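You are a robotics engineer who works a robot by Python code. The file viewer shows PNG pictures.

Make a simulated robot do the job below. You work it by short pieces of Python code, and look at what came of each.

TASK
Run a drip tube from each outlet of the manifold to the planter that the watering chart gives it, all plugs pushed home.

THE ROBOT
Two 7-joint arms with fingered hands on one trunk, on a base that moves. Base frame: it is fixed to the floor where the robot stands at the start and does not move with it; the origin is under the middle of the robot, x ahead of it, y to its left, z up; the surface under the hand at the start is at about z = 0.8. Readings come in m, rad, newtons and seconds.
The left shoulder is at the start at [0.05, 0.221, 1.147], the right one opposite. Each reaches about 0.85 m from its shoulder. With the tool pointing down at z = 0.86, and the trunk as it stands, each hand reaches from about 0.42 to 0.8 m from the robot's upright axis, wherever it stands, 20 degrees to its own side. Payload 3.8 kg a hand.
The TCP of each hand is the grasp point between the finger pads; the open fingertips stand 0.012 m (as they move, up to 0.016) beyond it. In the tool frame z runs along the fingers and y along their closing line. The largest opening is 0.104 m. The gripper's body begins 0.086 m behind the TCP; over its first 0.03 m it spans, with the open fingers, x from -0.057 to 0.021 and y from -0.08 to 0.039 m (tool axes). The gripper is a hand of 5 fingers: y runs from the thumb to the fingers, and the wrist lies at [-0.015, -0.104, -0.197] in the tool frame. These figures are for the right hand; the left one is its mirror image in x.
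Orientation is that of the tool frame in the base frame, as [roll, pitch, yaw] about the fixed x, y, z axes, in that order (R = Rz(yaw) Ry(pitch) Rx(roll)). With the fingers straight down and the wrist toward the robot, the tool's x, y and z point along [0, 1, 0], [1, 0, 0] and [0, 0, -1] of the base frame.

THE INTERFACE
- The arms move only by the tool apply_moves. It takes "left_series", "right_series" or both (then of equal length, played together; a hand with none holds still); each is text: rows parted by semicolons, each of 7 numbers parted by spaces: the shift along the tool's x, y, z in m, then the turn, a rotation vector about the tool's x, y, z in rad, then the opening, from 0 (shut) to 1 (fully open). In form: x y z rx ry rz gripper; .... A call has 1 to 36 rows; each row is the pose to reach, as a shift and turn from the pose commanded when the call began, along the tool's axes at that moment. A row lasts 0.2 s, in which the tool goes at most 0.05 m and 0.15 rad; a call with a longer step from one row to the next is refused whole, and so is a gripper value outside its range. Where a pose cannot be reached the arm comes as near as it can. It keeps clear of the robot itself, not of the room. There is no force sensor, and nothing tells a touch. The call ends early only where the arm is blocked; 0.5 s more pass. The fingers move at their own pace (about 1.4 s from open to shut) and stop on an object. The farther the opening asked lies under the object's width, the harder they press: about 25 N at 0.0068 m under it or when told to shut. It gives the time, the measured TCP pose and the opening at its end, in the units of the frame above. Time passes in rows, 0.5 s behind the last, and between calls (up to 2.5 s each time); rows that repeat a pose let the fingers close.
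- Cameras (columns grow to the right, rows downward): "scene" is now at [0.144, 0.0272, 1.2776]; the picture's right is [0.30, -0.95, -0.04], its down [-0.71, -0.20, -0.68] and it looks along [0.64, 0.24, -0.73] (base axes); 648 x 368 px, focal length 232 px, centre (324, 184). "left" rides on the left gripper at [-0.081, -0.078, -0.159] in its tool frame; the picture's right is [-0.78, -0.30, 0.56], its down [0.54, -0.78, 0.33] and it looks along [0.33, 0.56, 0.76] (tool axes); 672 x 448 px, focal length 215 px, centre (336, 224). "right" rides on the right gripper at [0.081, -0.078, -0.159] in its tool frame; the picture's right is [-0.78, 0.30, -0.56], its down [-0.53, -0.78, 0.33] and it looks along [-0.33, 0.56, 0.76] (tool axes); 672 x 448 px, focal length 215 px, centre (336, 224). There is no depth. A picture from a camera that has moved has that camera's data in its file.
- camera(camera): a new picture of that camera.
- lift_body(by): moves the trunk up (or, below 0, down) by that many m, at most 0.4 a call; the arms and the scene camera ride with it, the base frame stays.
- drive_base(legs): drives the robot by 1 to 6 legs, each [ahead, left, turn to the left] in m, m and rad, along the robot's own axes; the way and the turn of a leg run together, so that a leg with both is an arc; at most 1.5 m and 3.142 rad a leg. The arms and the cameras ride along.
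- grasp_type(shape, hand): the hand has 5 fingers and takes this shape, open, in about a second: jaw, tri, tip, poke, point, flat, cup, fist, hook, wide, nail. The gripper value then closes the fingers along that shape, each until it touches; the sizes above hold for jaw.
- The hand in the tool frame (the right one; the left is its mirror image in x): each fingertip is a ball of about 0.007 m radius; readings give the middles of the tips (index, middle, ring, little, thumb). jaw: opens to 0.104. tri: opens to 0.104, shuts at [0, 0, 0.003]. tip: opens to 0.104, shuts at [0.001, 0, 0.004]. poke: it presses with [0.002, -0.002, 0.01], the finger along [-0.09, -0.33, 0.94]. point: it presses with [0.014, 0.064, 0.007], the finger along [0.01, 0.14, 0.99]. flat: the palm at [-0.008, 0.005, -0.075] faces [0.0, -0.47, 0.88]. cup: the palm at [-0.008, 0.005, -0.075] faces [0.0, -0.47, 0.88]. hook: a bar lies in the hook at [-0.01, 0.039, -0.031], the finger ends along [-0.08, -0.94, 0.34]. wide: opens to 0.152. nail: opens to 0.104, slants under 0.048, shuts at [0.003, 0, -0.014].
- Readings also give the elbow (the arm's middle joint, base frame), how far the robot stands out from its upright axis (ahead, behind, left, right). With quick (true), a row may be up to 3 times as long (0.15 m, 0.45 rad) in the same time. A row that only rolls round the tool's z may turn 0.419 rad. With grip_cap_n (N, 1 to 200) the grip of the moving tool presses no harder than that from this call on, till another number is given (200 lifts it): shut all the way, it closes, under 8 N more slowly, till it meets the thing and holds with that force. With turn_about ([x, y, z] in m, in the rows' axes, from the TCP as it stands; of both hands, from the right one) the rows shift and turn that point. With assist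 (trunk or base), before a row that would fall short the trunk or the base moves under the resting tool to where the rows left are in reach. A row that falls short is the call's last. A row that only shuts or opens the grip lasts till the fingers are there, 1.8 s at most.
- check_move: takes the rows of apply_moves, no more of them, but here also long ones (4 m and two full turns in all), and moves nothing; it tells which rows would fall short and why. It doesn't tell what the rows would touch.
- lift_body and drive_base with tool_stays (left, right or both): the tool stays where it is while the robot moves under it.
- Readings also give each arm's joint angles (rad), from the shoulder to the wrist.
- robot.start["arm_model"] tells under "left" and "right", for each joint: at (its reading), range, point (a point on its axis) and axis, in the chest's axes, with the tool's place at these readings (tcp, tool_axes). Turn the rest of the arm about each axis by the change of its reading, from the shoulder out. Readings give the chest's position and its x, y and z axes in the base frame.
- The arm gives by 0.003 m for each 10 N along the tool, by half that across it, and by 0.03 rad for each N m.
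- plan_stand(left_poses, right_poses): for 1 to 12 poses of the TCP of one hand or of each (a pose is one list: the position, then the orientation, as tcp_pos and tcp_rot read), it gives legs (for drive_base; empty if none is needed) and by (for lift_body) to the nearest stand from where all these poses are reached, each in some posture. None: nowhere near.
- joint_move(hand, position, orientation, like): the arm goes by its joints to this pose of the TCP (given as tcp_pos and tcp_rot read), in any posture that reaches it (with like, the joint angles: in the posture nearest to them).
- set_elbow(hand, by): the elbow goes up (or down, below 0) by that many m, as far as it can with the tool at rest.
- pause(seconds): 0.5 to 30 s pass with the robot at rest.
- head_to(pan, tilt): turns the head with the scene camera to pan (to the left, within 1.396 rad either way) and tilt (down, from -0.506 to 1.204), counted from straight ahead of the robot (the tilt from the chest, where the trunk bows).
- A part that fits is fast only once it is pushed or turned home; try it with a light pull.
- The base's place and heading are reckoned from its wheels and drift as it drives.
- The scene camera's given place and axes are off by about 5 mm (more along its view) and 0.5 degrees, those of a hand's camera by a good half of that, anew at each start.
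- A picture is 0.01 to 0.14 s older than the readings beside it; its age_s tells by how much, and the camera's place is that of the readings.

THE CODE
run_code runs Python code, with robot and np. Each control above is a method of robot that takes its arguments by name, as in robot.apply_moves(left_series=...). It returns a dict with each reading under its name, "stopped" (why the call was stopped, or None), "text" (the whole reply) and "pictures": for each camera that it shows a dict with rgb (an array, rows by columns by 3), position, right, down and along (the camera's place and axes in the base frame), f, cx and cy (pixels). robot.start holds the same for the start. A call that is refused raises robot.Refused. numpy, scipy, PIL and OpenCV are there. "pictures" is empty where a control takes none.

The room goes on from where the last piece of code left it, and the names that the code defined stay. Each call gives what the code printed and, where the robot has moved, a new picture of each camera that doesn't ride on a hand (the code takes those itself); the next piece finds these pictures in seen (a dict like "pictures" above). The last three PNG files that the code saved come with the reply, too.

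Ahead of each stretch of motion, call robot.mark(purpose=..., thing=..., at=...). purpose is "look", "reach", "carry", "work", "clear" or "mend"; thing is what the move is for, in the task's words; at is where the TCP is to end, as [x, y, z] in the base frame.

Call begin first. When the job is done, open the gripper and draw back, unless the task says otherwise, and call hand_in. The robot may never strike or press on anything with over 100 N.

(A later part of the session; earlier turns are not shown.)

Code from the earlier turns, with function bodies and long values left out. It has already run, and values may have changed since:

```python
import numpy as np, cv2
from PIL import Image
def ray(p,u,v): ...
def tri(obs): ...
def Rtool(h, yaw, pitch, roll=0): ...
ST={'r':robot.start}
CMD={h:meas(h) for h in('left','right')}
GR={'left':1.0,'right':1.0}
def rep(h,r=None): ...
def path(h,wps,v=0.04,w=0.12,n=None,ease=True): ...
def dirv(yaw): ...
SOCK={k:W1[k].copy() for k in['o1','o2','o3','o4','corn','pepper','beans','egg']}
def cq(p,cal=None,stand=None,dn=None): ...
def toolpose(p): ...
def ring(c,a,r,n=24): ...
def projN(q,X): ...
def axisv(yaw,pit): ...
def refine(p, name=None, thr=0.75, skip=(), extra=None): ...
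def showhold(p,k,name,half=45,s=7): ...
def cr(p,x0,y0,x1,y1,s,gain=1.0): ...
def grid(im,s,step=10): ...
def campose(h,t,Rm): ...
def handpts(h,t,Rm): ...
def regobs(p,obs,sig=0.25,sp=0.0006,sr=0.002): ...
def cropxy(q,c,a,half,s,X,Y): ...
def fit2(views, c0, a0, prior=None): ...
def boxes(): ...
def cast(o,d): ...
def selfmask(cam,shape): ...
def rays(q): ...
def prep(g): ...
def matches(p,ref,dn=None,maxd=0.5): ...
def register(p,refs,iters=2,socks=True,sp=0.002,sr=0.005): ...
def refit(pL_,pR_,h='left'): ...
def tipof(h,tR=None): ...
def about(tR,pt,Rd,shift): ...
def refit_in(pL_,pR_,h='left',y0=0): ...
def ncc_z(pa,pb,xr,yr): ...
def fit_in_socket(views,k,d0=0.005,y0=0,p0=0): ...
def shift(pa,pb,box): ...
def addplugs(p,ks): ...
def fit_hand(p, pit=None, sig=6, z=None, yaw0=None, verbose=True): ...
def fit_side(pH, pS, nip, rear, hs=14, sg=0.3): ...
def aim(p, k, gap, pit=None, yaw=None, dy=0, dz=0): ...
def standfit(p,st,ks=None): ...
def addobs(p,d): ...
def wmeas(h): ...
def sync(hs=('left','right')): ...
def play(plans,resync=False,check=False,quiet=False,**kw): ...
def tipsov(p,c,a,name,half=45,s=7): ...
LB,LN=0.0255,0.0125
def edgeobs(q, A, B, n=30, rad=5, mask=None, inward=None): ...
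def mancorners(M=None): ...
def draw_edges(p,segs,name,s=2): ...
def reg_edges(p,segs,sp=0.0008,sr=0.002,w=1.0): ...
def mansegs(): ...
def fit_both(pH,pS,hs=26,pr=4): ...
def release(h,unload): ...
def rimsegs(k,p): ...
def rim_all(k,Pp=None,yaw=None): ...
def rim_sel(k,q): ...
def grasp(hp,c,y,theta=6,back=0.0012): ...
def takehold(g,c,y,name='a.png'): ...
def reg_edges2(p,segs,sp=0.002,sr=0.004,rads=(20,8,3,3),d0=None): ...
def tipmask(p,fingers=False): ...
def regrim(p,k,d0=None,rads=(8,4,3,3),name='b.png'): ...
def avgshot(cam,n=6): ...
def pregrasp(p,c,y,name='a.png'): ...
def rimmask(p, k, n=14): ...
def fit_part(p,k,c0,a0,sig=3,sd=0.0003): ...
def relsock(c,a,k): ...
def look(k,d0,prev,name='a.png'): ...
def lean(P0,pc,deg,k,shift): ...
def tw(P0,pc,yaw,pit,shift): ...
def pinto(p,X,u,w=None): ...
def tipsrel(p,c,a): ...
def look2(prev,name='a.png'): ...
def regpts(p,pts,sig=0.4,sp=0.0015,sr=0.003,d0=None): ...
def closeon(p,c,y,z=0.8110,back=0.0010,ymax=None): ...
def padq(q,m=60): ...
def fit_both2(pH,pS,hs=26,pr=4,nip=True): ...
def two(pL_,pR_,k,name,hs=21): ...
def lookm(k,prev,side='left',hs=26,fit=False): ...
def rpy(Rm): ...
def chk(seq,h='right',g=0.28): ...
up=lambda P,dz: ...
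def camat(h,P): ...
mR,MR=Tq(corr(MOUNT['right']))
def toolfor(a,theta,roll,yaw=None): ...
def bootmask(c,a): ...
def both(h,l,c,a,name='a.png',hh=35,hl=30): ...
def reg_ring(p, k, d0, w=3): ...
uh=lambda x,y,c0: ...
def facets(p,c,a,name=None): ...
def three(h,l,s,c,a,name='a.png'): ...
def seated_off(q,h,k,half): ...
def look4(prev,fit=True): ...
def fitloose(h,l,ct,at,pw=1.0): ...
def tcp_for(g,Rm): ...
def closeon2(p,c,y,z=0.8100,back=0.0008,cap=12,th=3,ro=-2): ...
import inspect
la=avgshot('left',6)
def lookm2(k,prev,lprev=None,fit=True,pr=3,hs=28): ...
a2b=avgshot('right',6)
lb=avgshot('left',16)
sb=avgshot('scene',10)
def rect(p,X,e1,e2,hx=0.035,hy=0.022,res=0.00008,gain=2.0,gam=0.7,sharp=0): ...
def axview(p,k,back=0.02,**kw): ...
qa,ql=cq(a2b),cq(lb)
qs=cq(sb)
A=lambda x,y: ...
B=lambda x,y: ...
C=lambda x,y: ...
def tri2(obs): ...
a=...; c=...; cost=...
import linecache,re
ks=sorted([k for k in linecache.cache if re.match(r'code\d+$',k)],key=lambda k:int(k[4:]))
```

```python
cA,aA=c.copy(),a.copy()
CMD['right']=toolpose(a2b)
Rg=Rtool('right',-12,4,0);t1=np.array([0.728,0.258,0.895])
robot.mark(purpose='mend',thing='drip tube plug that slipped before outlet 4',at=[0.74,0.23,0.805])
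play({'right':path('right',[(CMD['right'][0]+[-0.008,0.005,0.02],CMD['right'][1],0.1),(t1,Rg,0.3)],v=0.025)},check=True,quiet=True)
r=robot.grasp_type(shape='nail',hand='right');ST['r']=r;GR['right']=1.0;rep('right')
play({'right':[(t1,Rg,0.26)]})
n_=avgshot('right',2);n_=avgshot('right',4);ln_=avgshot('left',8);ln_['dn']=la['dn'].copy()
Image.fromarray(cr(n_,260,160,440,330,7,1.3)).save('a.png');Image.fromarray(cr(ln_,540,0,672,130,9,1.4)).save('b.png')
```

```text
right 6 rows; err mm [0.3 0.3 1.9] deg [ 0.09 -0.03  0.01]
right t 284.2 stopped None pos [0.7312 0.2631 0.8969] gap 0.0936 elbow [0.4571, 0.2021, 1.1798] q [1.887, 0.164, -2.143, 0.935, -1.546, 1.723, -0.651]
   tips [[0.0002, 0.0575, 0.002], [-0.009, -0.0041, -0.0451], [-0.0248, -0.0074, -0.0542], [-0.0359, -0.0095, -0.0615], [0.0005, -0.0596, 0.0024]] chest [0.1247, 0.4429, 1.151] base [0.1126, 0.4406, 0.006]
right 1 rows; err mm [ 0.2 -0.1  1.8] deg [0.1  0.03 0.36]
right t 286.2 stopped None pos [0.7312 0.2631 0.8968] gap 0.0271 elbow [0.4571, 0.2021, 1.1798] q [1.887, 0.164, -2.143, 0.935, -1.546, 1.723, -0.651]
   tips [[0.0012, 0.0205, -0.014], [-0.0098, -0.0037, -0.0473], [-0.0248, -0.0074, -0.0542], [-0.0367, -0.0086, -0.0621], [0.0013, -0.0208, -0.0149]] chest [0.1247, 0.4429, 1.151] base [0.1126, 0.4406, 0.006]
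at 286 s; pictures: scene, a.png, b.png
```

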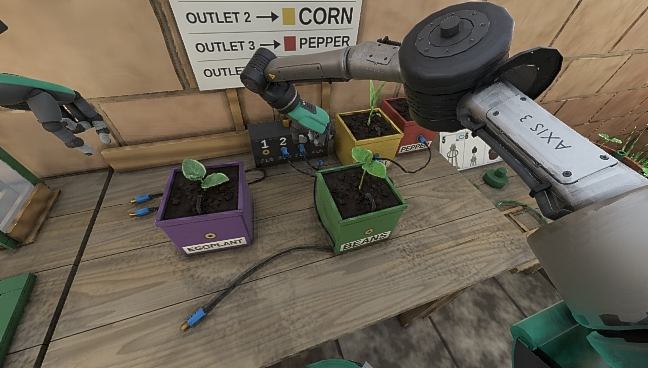

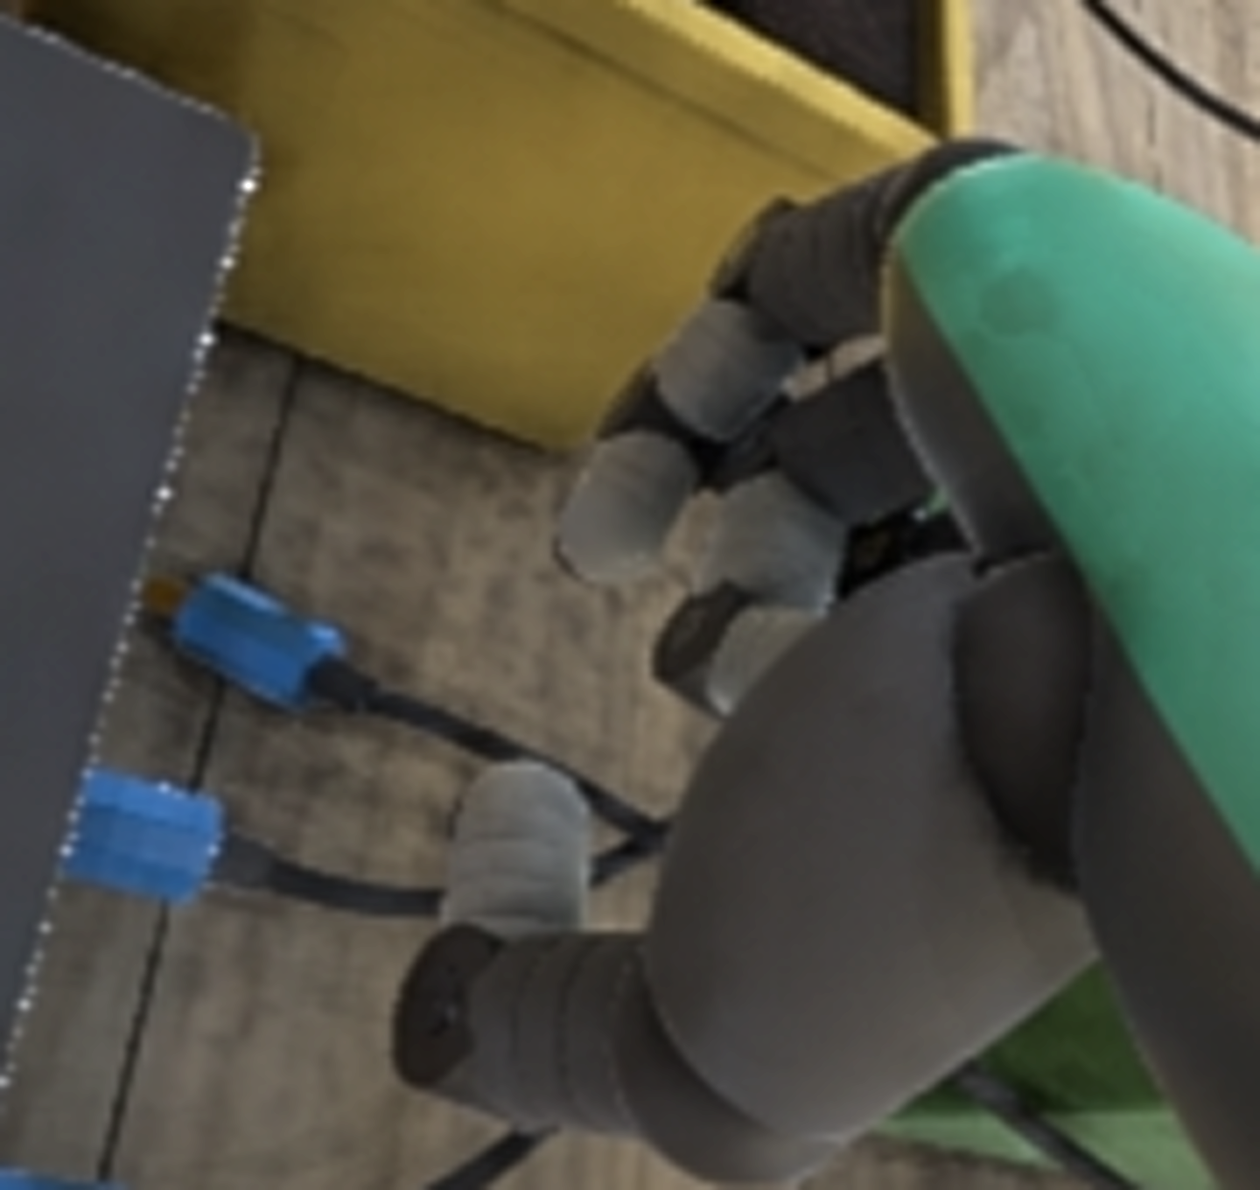

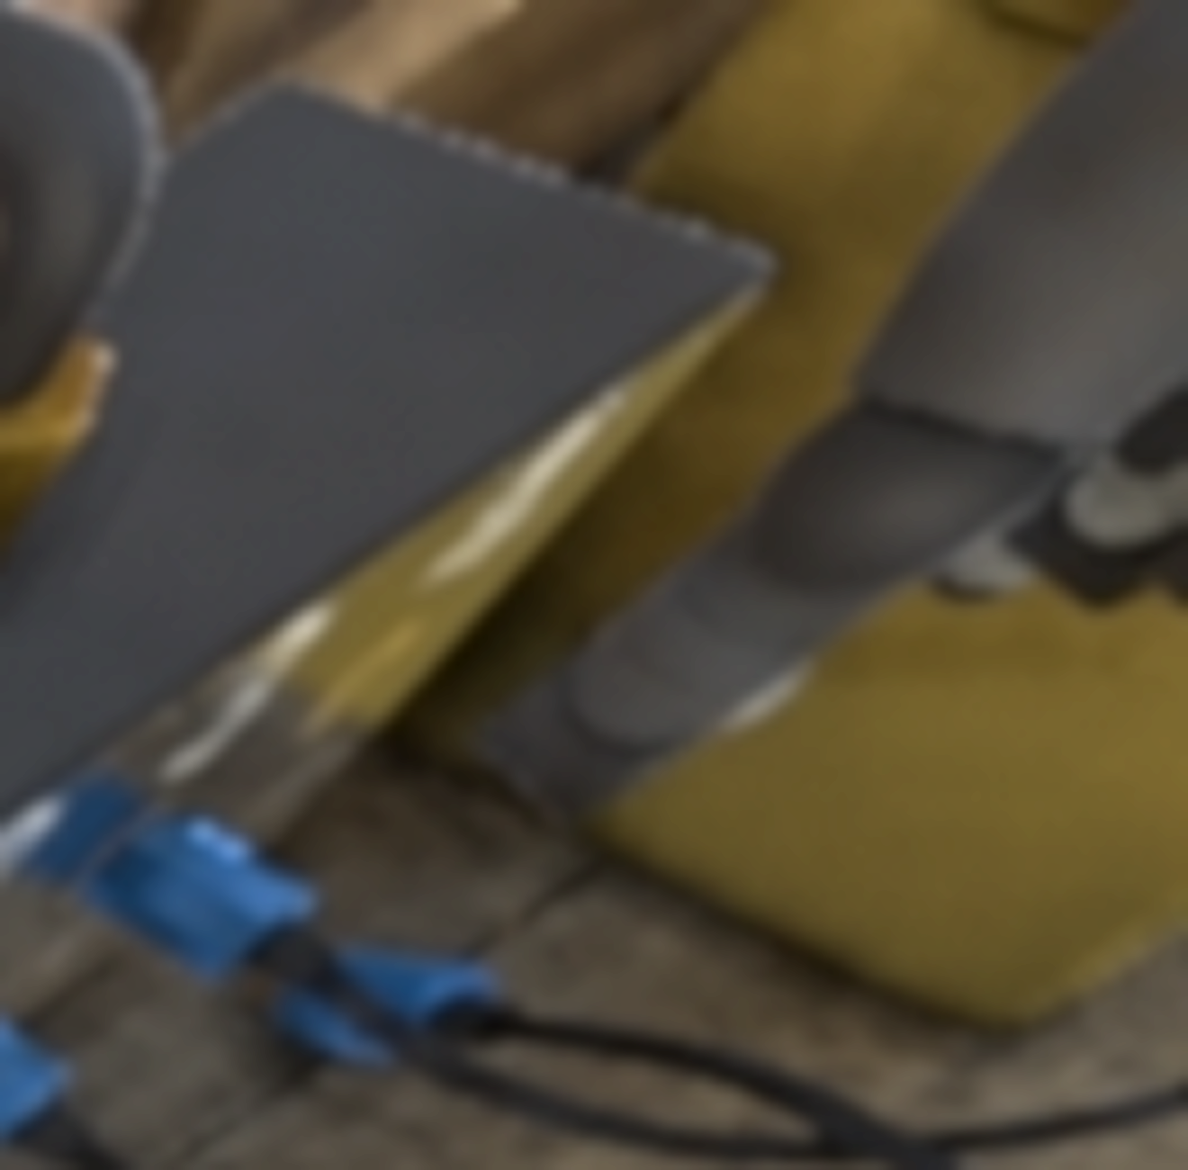

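```python
reg_edges2(n_,mansegs(),rads=(10,5,3),d0=np.zeros(6),sp=0.0012,sr=0.0015)
qn,qln=cq(n_),cq(ln_);t,Rm=toolpose(n_);print(t)
A=lambda x,y:(260+x/7,160+y/7);B=lambda x,y:(540+x/9,y/9)
def intool(X):return (Rm.T@(X-t)).round(4)
X,e=tri([(qn,*A(490,1005)),(qln,*B(550,760))]);print('IP',X,intool(X),e)
X,e=tri([(qn,*A(730,1020)),(qln,*B(690,660))]);print('MP?',X,intool(X),e)
def onplane_x(q,uv,x):
    o,d=ray(q,*uv);o2=Rm.T@(o-t);d2=Rm.T@d;s=(x-o2[0])/d2[0];return (o2+s*d2).round(4)
print('IP disc on x=0.009',onplane_x(qn,A(450,1005),0.009),'thumb tip',onplane_x(qn,A(520,825),0.0013),'index tip',onplane_x(qn,A(615,525),0.0012),'index DIP',onplane_x(qn,A(630,410),0.008),'PIP',onplane_x(qn,A(745,250),0.009))
cB,aB,cost=fit2([(qn,'right',[],34,True),(qa,'right',tipmask(a2b),34,True),(padq(qln),'left',[(SOCK['o3']-dirv(0)*s,0.011) for s in (0.005,0.012,0.02)]+[(SOCK['o3']-np.array([s,0,0.002]),0.004) for s in (0.03,0.035,0.04,0.045,0.05)],20,False)],cA,aA)
print(cB,np.degrees(np.arctan2(aB[1],aB[0])),np.degrees(np.arcsin(aB[2])),cost,'tip',cB+aB*(LB/2+LN))
both(n_,ln_,cB,aB)
```

```text
10 edges 160 med 0.19 dn [ 0.4  0.3  1.   0.7 -0.5 -0.9]
5 edges 158 med 0.18 dn [ 0.4  0.3  1.   0.8 -0.4 -0.7]
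3 edges 159 med 0.18 dn [ 0.4  0.3  1.   0.8 -0.4 -0.7]
[0.72840602 0.25800822 0.89611563]
IP [0.73538779 0.29810052 0.90961675] [-0.0003 -0.0407 -0.0135] [array([-3.1,  1.2]), array([ 3.2, -0.7])]
MP? [0.72751918 0.30215193 0.93345733] [-0.0071 -0.0431 -0.0379] [array([-11. ,   5.2]), array([12.2, -4. ])]
IP disc on x=0.009 [ 0.009  -0.0443 -0.0263] thumb tip [ 0.0013 -0.0198 -0.0144] index tip [ 0.0012  0.0228 -0.0134] index DIP [ 0.008   0.0344 -0.02  ] PIP [ 0.009   0.0521 -0.0375]
[0.73929776 0.22946312 0.81544425] -29.882025266811706 -36.84560271842405 322.8375950104836 tip [0.7568178  0.21939596 0.80030281]
in tool [0.0106 0.0258 0.0816] [0.715 0.25  0.652]
at 286 s; pictures: a.png
```

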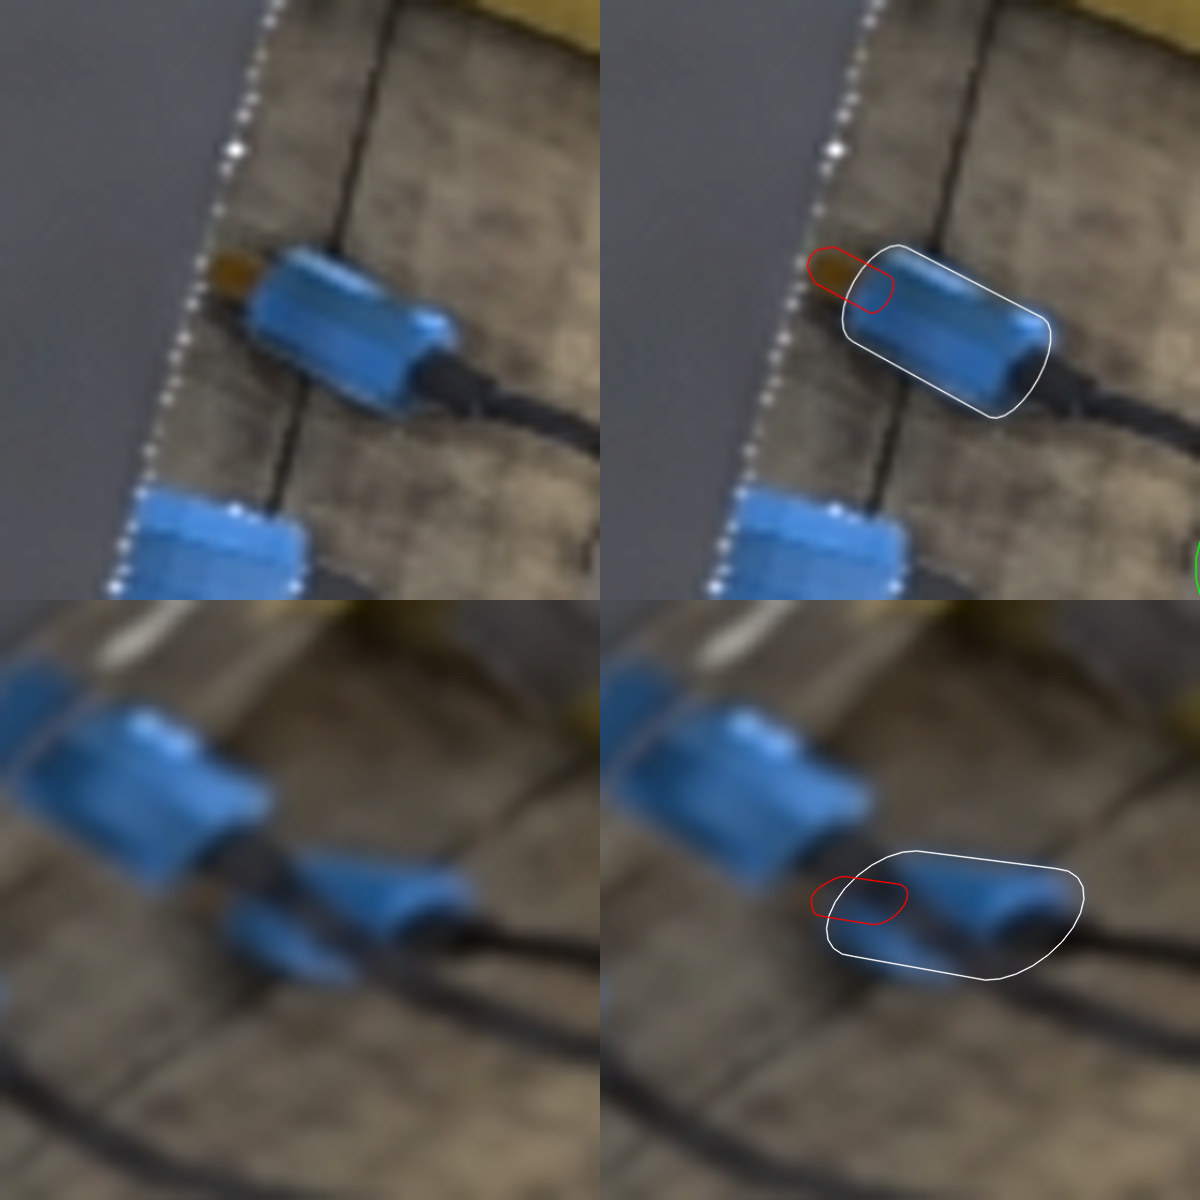

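```python
CMD['right']=toolpose(n_)
r=robot.grasp_type(shape='tip',hand='right');ST['r']=r;GR['right']=1.0
Rg=Rtool('right',-24,15,2);PIN=np.array([0.001,0,0.0035])
tg=cB-Rg@PIN;print(tg,tg+Rg@mR,'perp',np.degrees(np.arcsin(Rg[:,1]@aB)))
th=tg-Rg[:,2]*0.016
t0,R0=CMD['right']
play({'right':[(t0,R0,0.24)]+path('right',[(tg-Rg[:,2]*0.05,Rg,0.24),(th,Rg,0.24)],v=0.02)[0:0]},quiet=True)
play({'right':path('right',[(tg-Rg[:,2]*0.05,Rg,0.24),(th,Rg,0.24)],v=0.018)},check=True)
b1=avgshot('right',2);b1=avgshot('right',4);reg_edges2(b1,mansegs(),rads=(10,5,3),d0=np.zeros(6),sp=0.0012,sr=0.0015)
lb1=avgshot('left',8);lb1['dn']=la['dn'].copy();both(b1,lb1,cB,aB,hh=45,hl=35);print(toolpose(b1)[0],th)
Image.fromarray(cv2.resize(b1['rgb'].astype('u1'),None,fx=2,fy=2,interpolation=cv2.INTER_CUBIC)).save('b.png')
```

```text
[0.73754348 0.23012491 0.81856427] [0.80140477 0.28323193 0.99521937] perp 5.905518635712312
right 1 rows; err mm [-0.2 -0.1  0.7] deg [0.09 0.13 0.04]
right 7 rows; err mm [-1.3 -0.8 -1.3] deg [ 0.29  0.03 -0.34]
right t 290.8 stopped None pos [0.7353 0.2357 0.8327] gap 0.0254 elbow [0.4577, 0.1854, 1.1457] q [1.763, 0.206, -2.138, 0.948, -1.651, 1.627, -0.312]
   tips [[0.0009, 0.0185, 0.0035], [-0.0098, -0.0037, -0.0473], [-0.0248, -0.0074, -0.0542], [-0.0373, -0.0099, -0.0612], [-0.0001, -0.0197, 0.003]] chest [0.1246, 0.4421, 1.1514] base [0.1126, 0.4406, 0.006]
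10 edges 107 med 0.13 dn [ 0.9  0.6 -0.3 -0.1 -1.  -0.6]
5 edges 107 med 0.13 dn [ 0.8  0.6 -0.3 -0.  -1.  -0.5]
3 edges 108 med 0.13 dn [ 0.8  0.6 -0.3  0.1 -1.2 -0.5]
in tool [ 0.0013 -0.      0.0183] [0.616 0.1   0.781]
[0.73353724 0.23132522 0.83278961] [0.73354101 0.23131652 0.83400967]
at 291 s; pictures: scene, a.png, b.png
```

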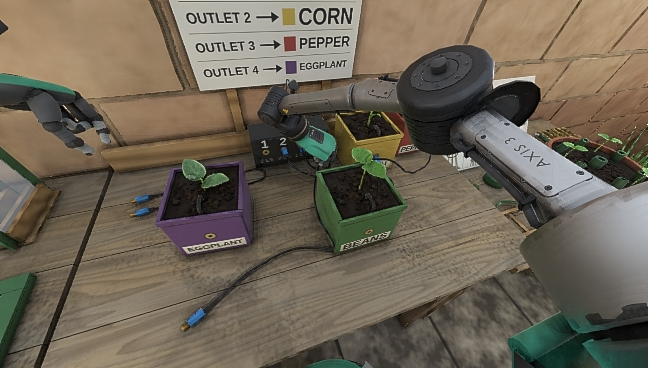

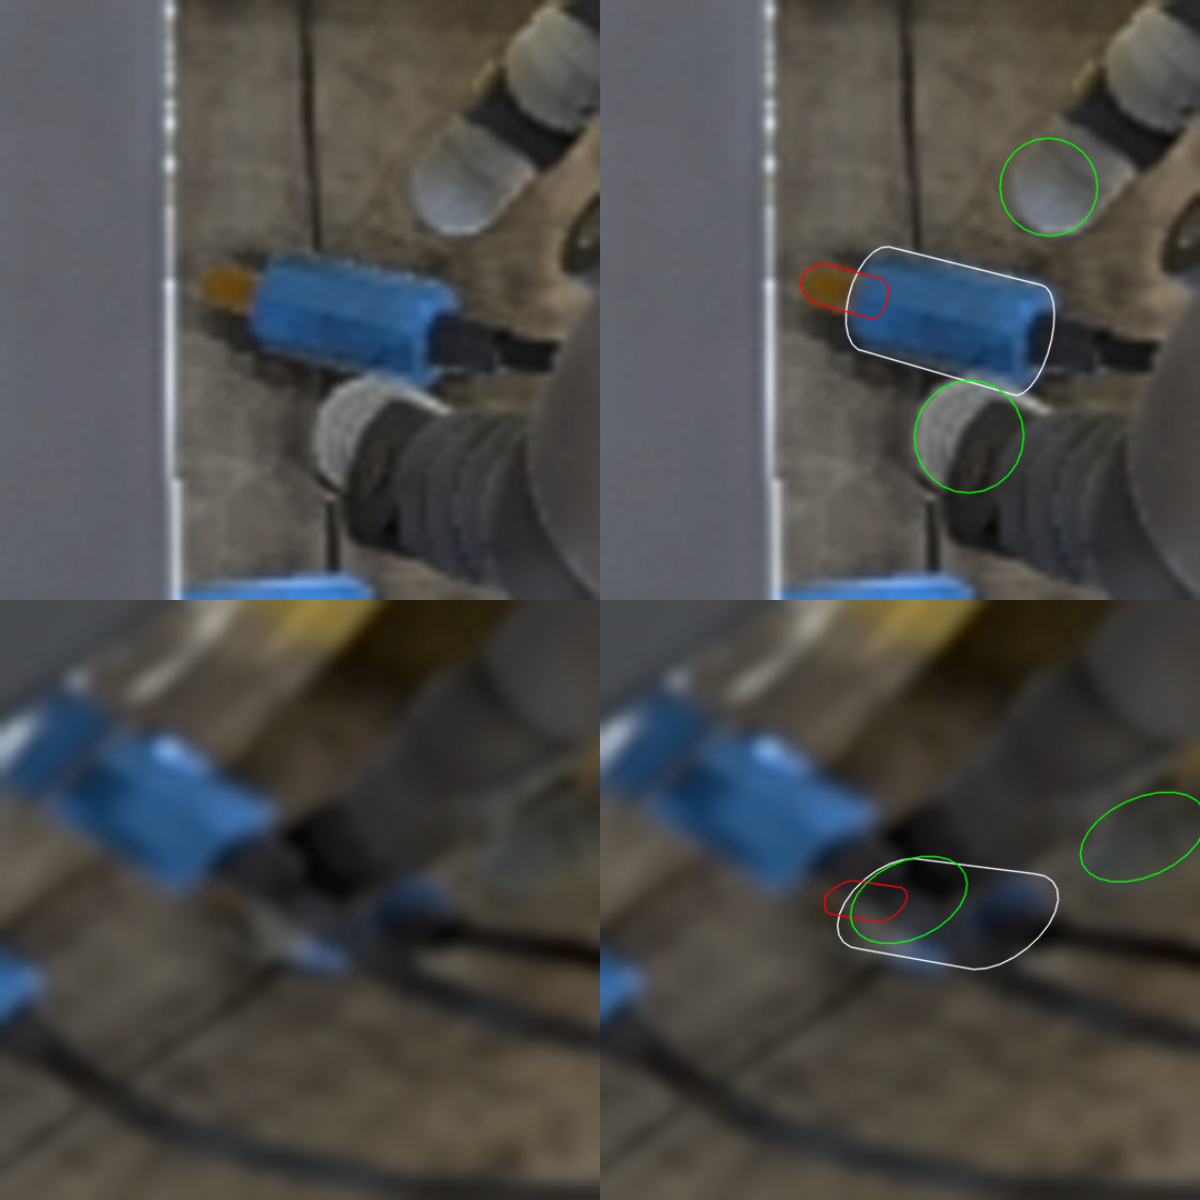

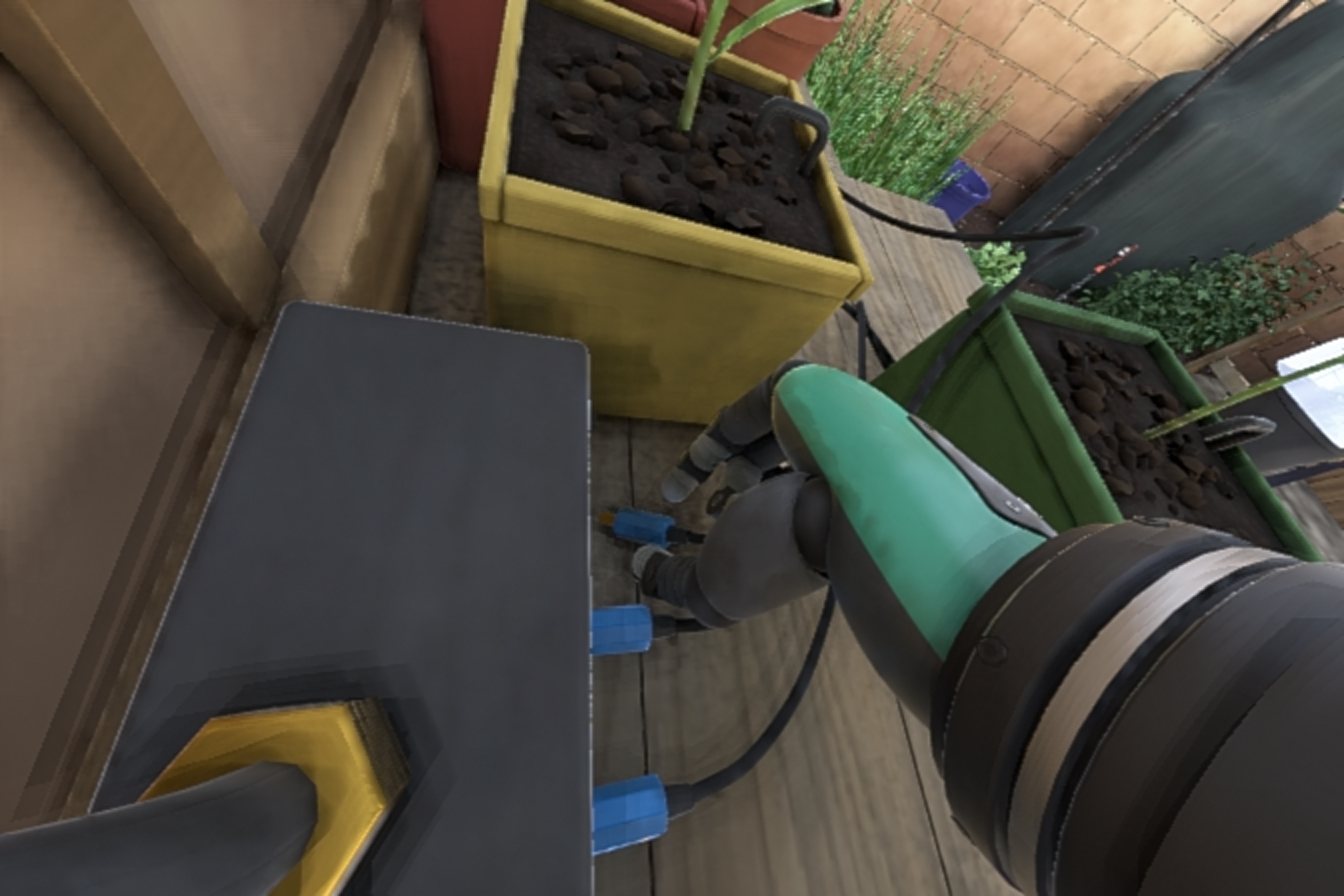

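```python
qb=cq(b1)
mskl=[(SOCK['o3']-dirv(0)*s,0.011) for s in (0.005,0.012,0.02)]+[(SOCK['o3']-np.array([s,0,0.002]),0.004) for s in (0.03,0.035,0.04,0.045,0.05)]
def tabprior(x):
    a=axisv(x[3],x[4]);return np.array([(x[2]+a[2]*(LB/2+LN)-0.8030)/0.0001])
for vs in ([(qb,'right',tipmask(b1),34,True)],[(qb,'right',tipmask(b1),34,True),(qn,'right',[],34,True)],[(qb,'right',tipmask(b1),34,True),(qn,'right',[],34,True),(qa,'right',tipmask(a2b),34,True),(padq(qln),'left',mskl,20,False)]):
  for pr in (None,tabprior):
    c_,a_,cost=fit2(vs,cB,aB,prior=pr);t,Rm=toolpose(b1)
    n=np.cross(Rm[:,1],a_);n/=np.linalg.norm(n);n*=np.sign(n[2])
    print(len(vs),pr is not None,c_.round(4),np.degrees(np.arctan2(a_[1],a_[0])).round(1),np.degrees(np.arcsin(a_[2])).round(1),round(cost),'tip z',(c_+a_*(LB/2+LN))[2].round(4),'tool',(Rm.T@(c_-t)).round(4),'perp off vs cB',((c_-cB)@n*1000).round(1))
cC,aC=c_,a_;both(b1,ln_,cC,aC,hh=30,hl=25)
```

```text
1 False [0.7362 0.2264 0.8055] -24.1 -29.9 38 tip z 0.7929 tool [-0.0027  0.0044  0.0274] perp off vs cB -9.3
1 True [0.7385 0.2293 0.8146] -24.0 -27.4 41 tip z 0.803 tool [0.0005 0.0004 0.0189] perp off vs cB -1.0
2 False [0.7375 0.2277 0.8103] -24.6 -30.2 217 tip z 0.7976 tool [-0.0009  0.0026  0.0229] perp off vs cB -4.8
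2 True [0.7386 0.2293 0.8151] -24.5 -28.7 221 tip z 0.803 tool [0.0007 0.0004 0.0185] perp off vs cB -0.5
4 False [0.7391 0.2294 0.8153] -28.2 -35.4 365 tip z 0.8007 tool [0.0011 0.0001 0.0184] perp off vs cB -0.2
4 True [0.7391 0.2299 0.8162] -26.6 -31.7 368 tip z 0.803 tool [ 0.0012 -0.0004  0.0175] perp off vs cB 0.5
in tool [ 0.0012 -0.0004  0.0175] [0.687 0.054 0.725]
at 291 s; pictures: a.png
```

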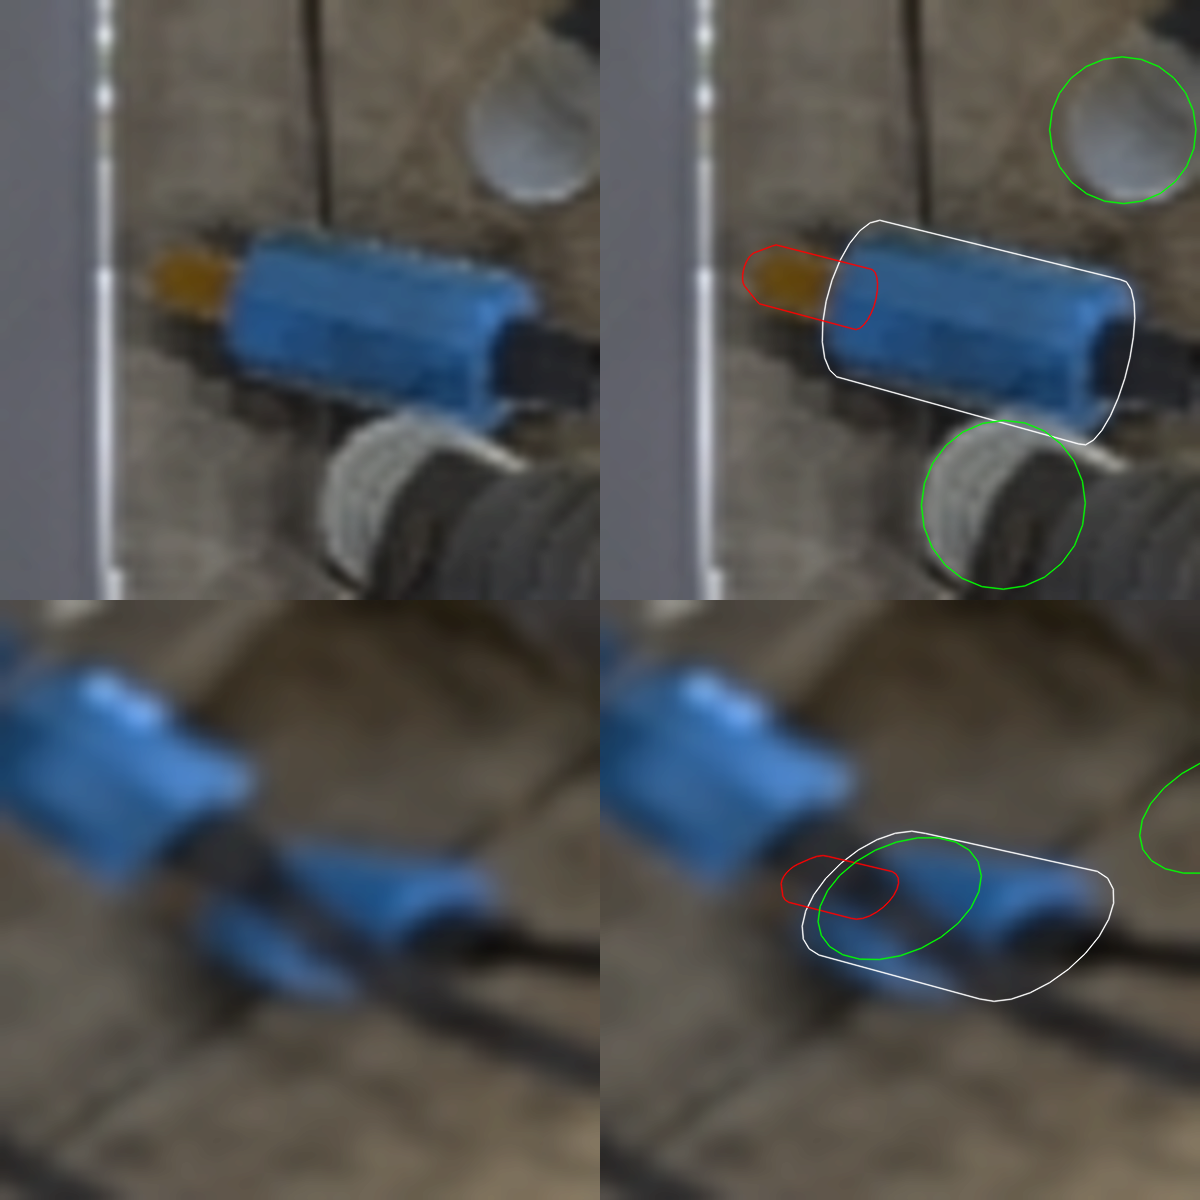

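```python
def span(r=None):
    tp=np.array((r or ST['r'])['right_fingertips']);return tp[0][1]-tp[4][1]
CMD['right']=toolpose(b1);cG=np.array([0.7387,0.2293,0.8149]);PIN=np.array([0.0007,0,0.0035])
Rg=Rtool('right',-24.5,15,1);tg=cG-Rg@PIN
play({'right':[(tg-Rg[:,2]*0.007,Rg,0.2),(tg-Rg[:,2]*0.002,Rg,0.18),(tg,Rg,0.18),(tg,Rg,0.18),(tg,Rg,0.0)]},check=True,grip_cap_n=5)
b2=avgshot('right',1);b2=avgshot('right',2);b2['dn']=b1['dn'].copy();lb2=avgshot('left',2);lb2['dn']=la['dn'].copy()
print('span',span(),toolpose(b2)[0],tg)
Image.fromarray(np.hstack([cr(x,295,228,360,288,10,1.8) for x in (b1,b2)])).save('c.png')
both(b2,lb2,cG,axisv(-25,-30),hh=30,hl=25)
```

```text
right 5 rows; err mm [-1.2 -1.6  0. ] deg [ 0.05 -0.1   0.13]
right t 292.3 stopped None pos [0.7391 0.2335 0.8181] gap 0.0049 elbow [0.457, 0.1959, 1.126] q [1.703, 0.183, -2.103, 0.878, -1.705, 1.634, -0.337]
   tips [[0.001, 0.0122, 0.0043], [-0.0098, -0.0037, -0.0473], [-0.0248, -0.0074, -0.0542], [-0.0355, -0.0086, -0.0618], [0.0008, -0.0149, 0.0043]] chest [0.1245, 0.4422, 1.1515] base [0.1126, 0.4406, 0.006]
span 0.0271 [0.73770386 0.23124502 0.81891949] [0.73723727 0.22990524 0.81809908]
in tool [0.0006 0.0014 0.0043] [0.706 0.021 0.708]
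at 293 s; pictures: scene, c.png, a.png
```

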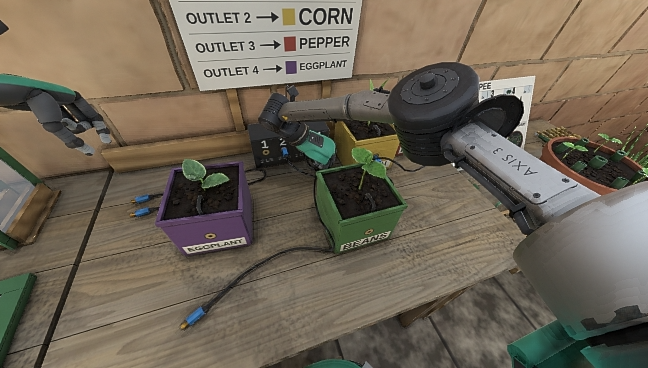

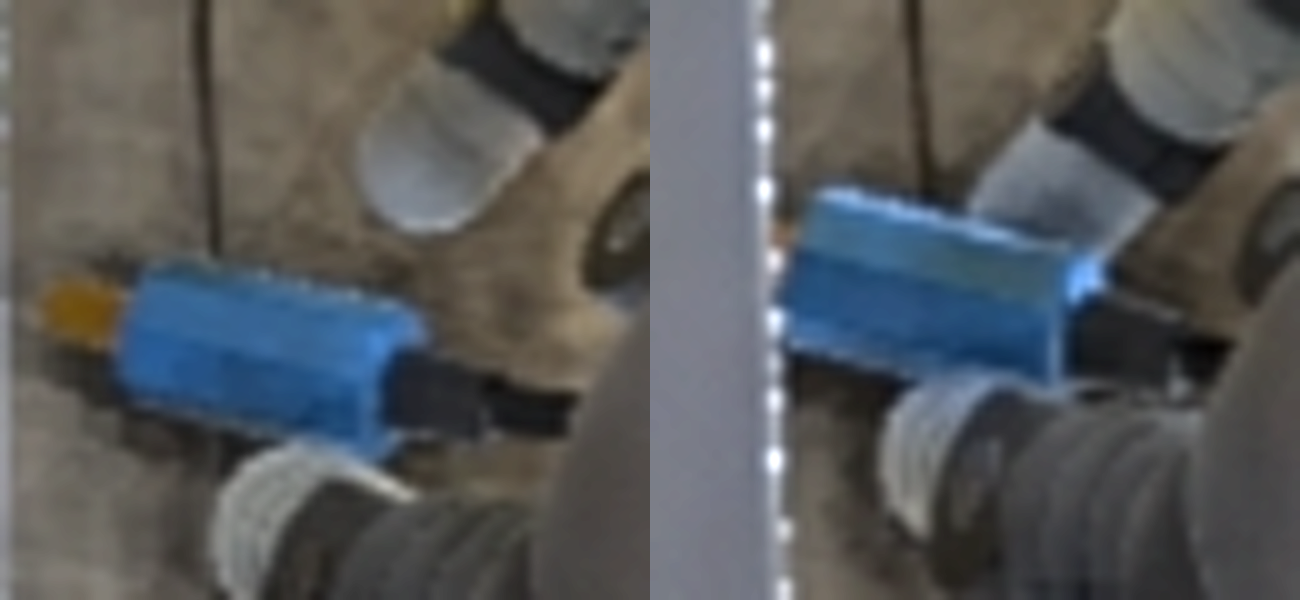

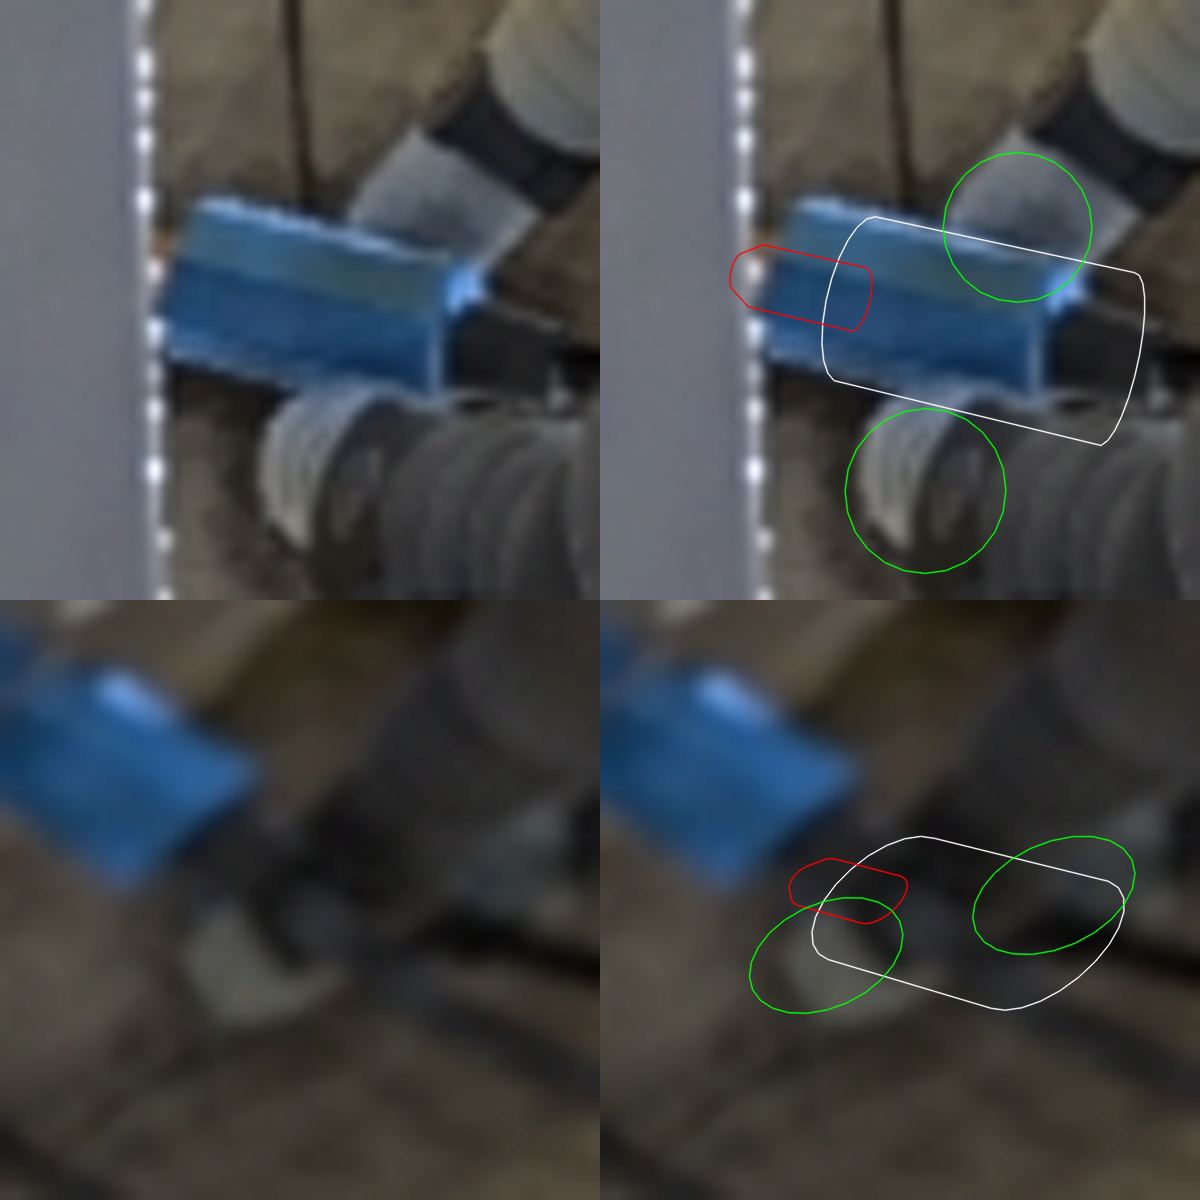

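```python
r=robot.camera(camera='right');print({k:r[k] for k in r if k.startswith('right_') or k=='t'})
b3=avgshot('right',3);reg_edges2(b3,mansegs(),rads=(5,3),d0=b1['dn'].copy(),sp=0.0012,sr=0.0015);lb3=avgshot('left',6);lb3['dn']=la['dn'].copy()
t,Rm=toolpose(b3);print(t)
Image.fromarray(np.hstack([cr(x,295,228,360,288,10,1.8) for x in (b2,b3)])).save('c.png')
q3=cq(b3)
for z in (0.811,0.815,0.819):
    f=lambda x:np.array([(x[2]-z)/0.0001])
    c_,a_,cost=fit2([(q3,'right',tipmask(b3),30,False)],cG+[0.004,0,z-cG[2]],axisv(-25,-25),prior=f)
    print(z,c_.round(4),np.degrees(np.arctan2(a_[1],a_[0])).round(1),np.degrees(np.arcsin(a_[2])).round(1),round(cost),'tip z',(c_+a_*(LB/2+LN))[2].round(4),'tool',(Rm.T@(c_-t)).round(4),(Rm.T@a_).round(2))
Image.fromarray(cr(lb3,540,40,672,150,9,2.2)).save('b.png')
```

```text
{}
5 edges 82 med 0.18 dn [ 1.7 -1.1  0.7  0.1 -0.4 -0.5]
3 edges 82 med 0.24 dn [ 1.7 -1.3  1.5  0.  -0.8 -0.4]
[0.73643998 0.22894964 0.81857917]
0.811 [0.7418 0.2239 0.811 ] -19.2 -23.5 77 tip z 0.8009 tool [0.0047 0.0025 0.0091] [ 0.78 -0.07  0.62]
0.815 [0.7431 0.2255 0.815 ] -19.6 -19.1 76 tip z 0.8067 tool [0.0063 0.0005 0.0054] [ 0.82 -0.07  0.56]
0.819 [0.7444 0.227  0.819 ] -19.0 -16.0 77 tip z 0.8121 tool [ 0.0078 -0.0015  0.0017] [ 0.85 -0.08  0.52]
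at 293 s; pictures: c.png, b.png
```

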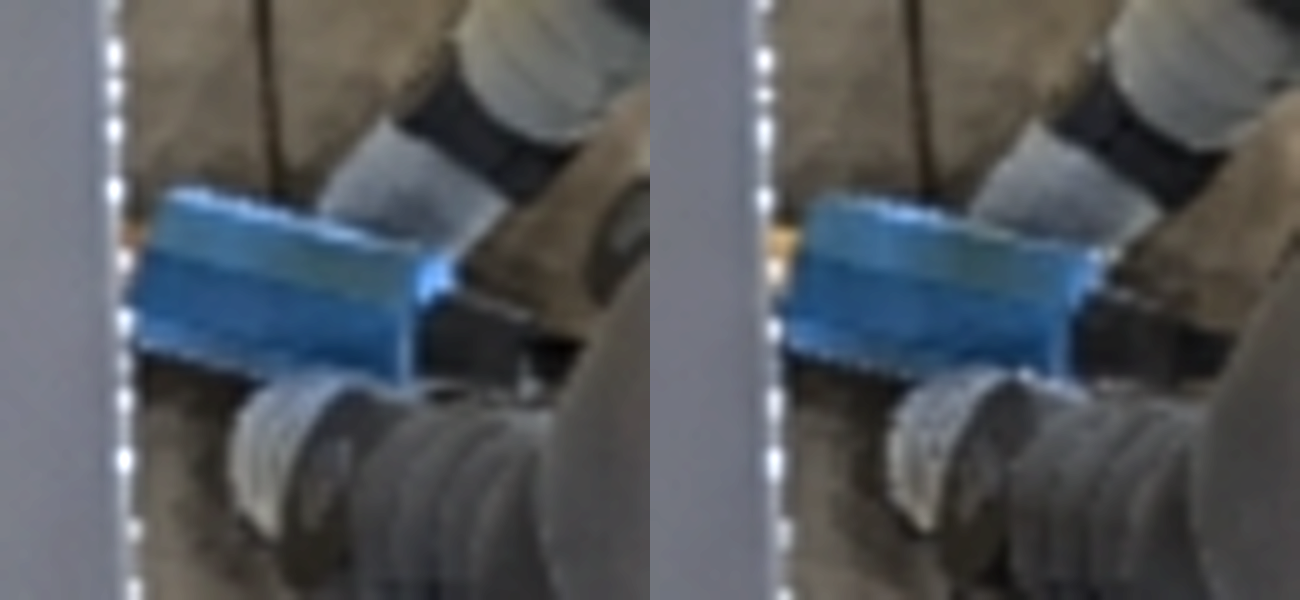

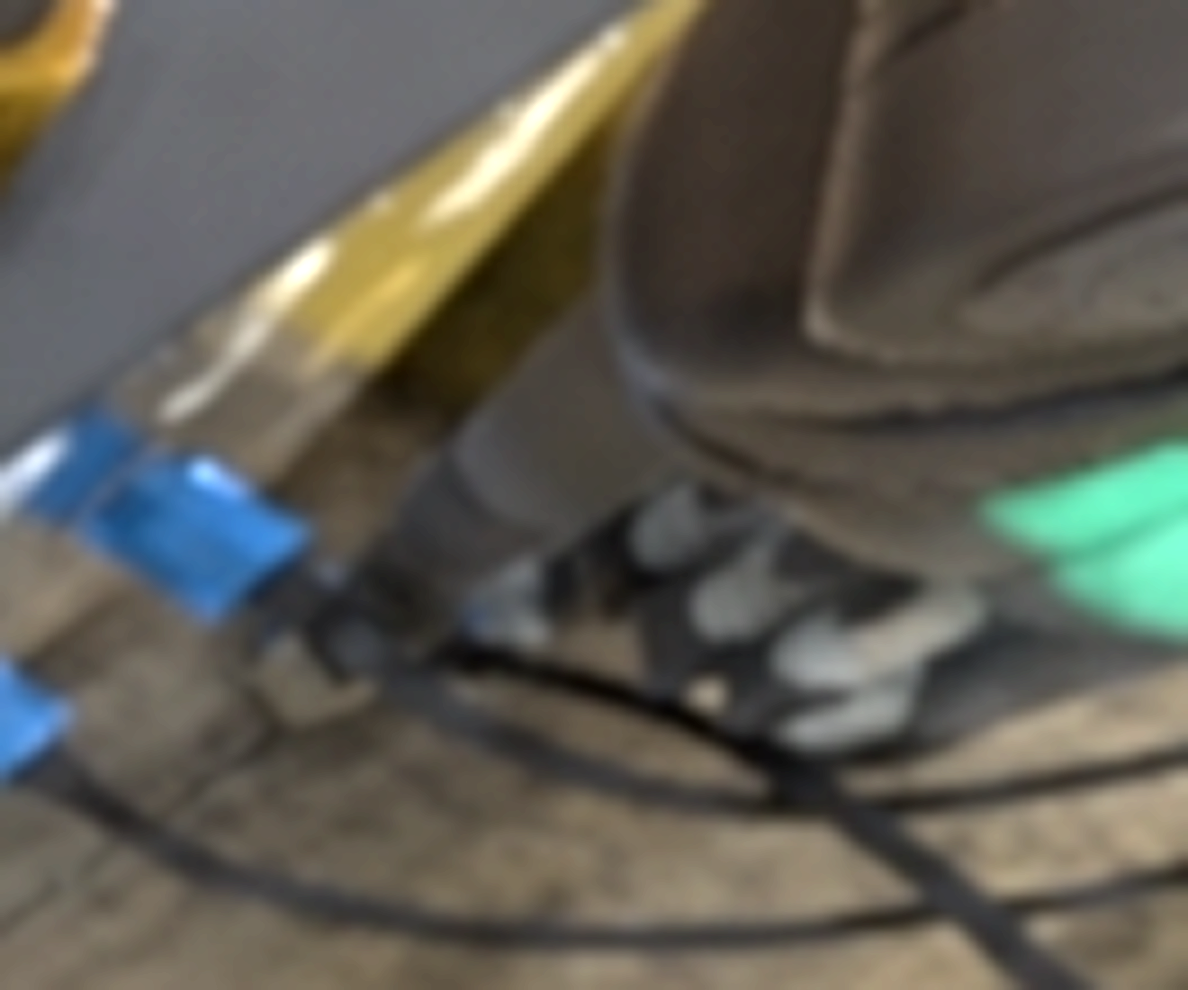

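```python
b3['dn']=b1['dn'].copy();q3=cq(b3);t,Rm=toolpose(b3);lb3=avgshot('left',24);lb3['dn']=la['dn'].copy();ql3=cq(lb3)
sol=[]
for z in (0.811,0.815,0.819):
    f=lambda x:np.array([(x[2]-z)/0.0001])
    c_,a_,cost=fit2([(q3,'right',tipmask(b3),30,False)],cG+[0.004,0,z-cG[2]],axisv(-25,-25),prior=f);sol.append((c_,a_))
    print(z,c_.round(4),np.degrees(np.arctan2(a_[1],a_[0])).round(1),np.degrees(np.arcsin(a_[2])).round(1),round(cost),'tool',(Rm.T@(c_-t)).round(4),(Rm.T@a_).round(2))
def crop_ov(p,box,s,lines,gain=2.2,sharp=1.0):
    q=cq(p);src=q['rgb'].astype('f4');src=src+sharp*(src-cv2.GaussianBlur(src,(0,0),1.0))
    x0,y0,x1,y1=box;im=cv2.resize(src[y0:y1,x0:x1],None,fx=s,fy=s,interpolation=cv2.INTER_LANCZOS4);im=(np.clip(im/255*gain,0,1)**0.8*255).astype('u1').copy()
    for P,col in lines:
        uv=(projN(q,np.array(P))-[x0,y0])*s;cv2.polylines(im,[uv.astype('i4')],False,col,1,cv2.LINE_AA)
    return im
ls=[]
for (c_,a_),col in zip(sol,[(255,0,0),(0,255,0),(255,255,0)]):
    ls+=[([c_-a_*(LB/2+0.014),c_+a_*(LB/2+LN)],col),(ring(c_-a_*LB/2,a_,0.0075),col),(ring(c_+a_*LB/2,a_,0.0075),col)]
Image.fromarray(np.vstack([crop_ov(lb3,(560,92,620,125),22,[]),crop_ov(lb3,(560,92,620,125),22,ls)])).save('a.png')
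Image.fromarray(np.vstack([crop_ov(b3,(300,235,365,280),16,[],gain=1.5),crop_ov(b3,(300,235,365,280),16,ls,gain=1.5)])).save('b.png')
```

```text
0.811 [0.743  0.2262 0.811 ] -19.2 -23.8 77 tool [0.0046 0.0027 0.0094] [ 0.77 -0.07  0.63]
0.815 [0.7443 0.2278 0.815 ] -19.6 -19.4 77 tool [0.0061 0.0006 0.0057] [ 0.82 -0.07  0.57]
0.819 [0.7456 0.2293 0.819 ] -19.0 -16.2 77 tool [ 0.0077 -0.0013  0.002 ] [ 0.85 -0.08  0.52]
at 293 s; pictures: a.png, b.png
```

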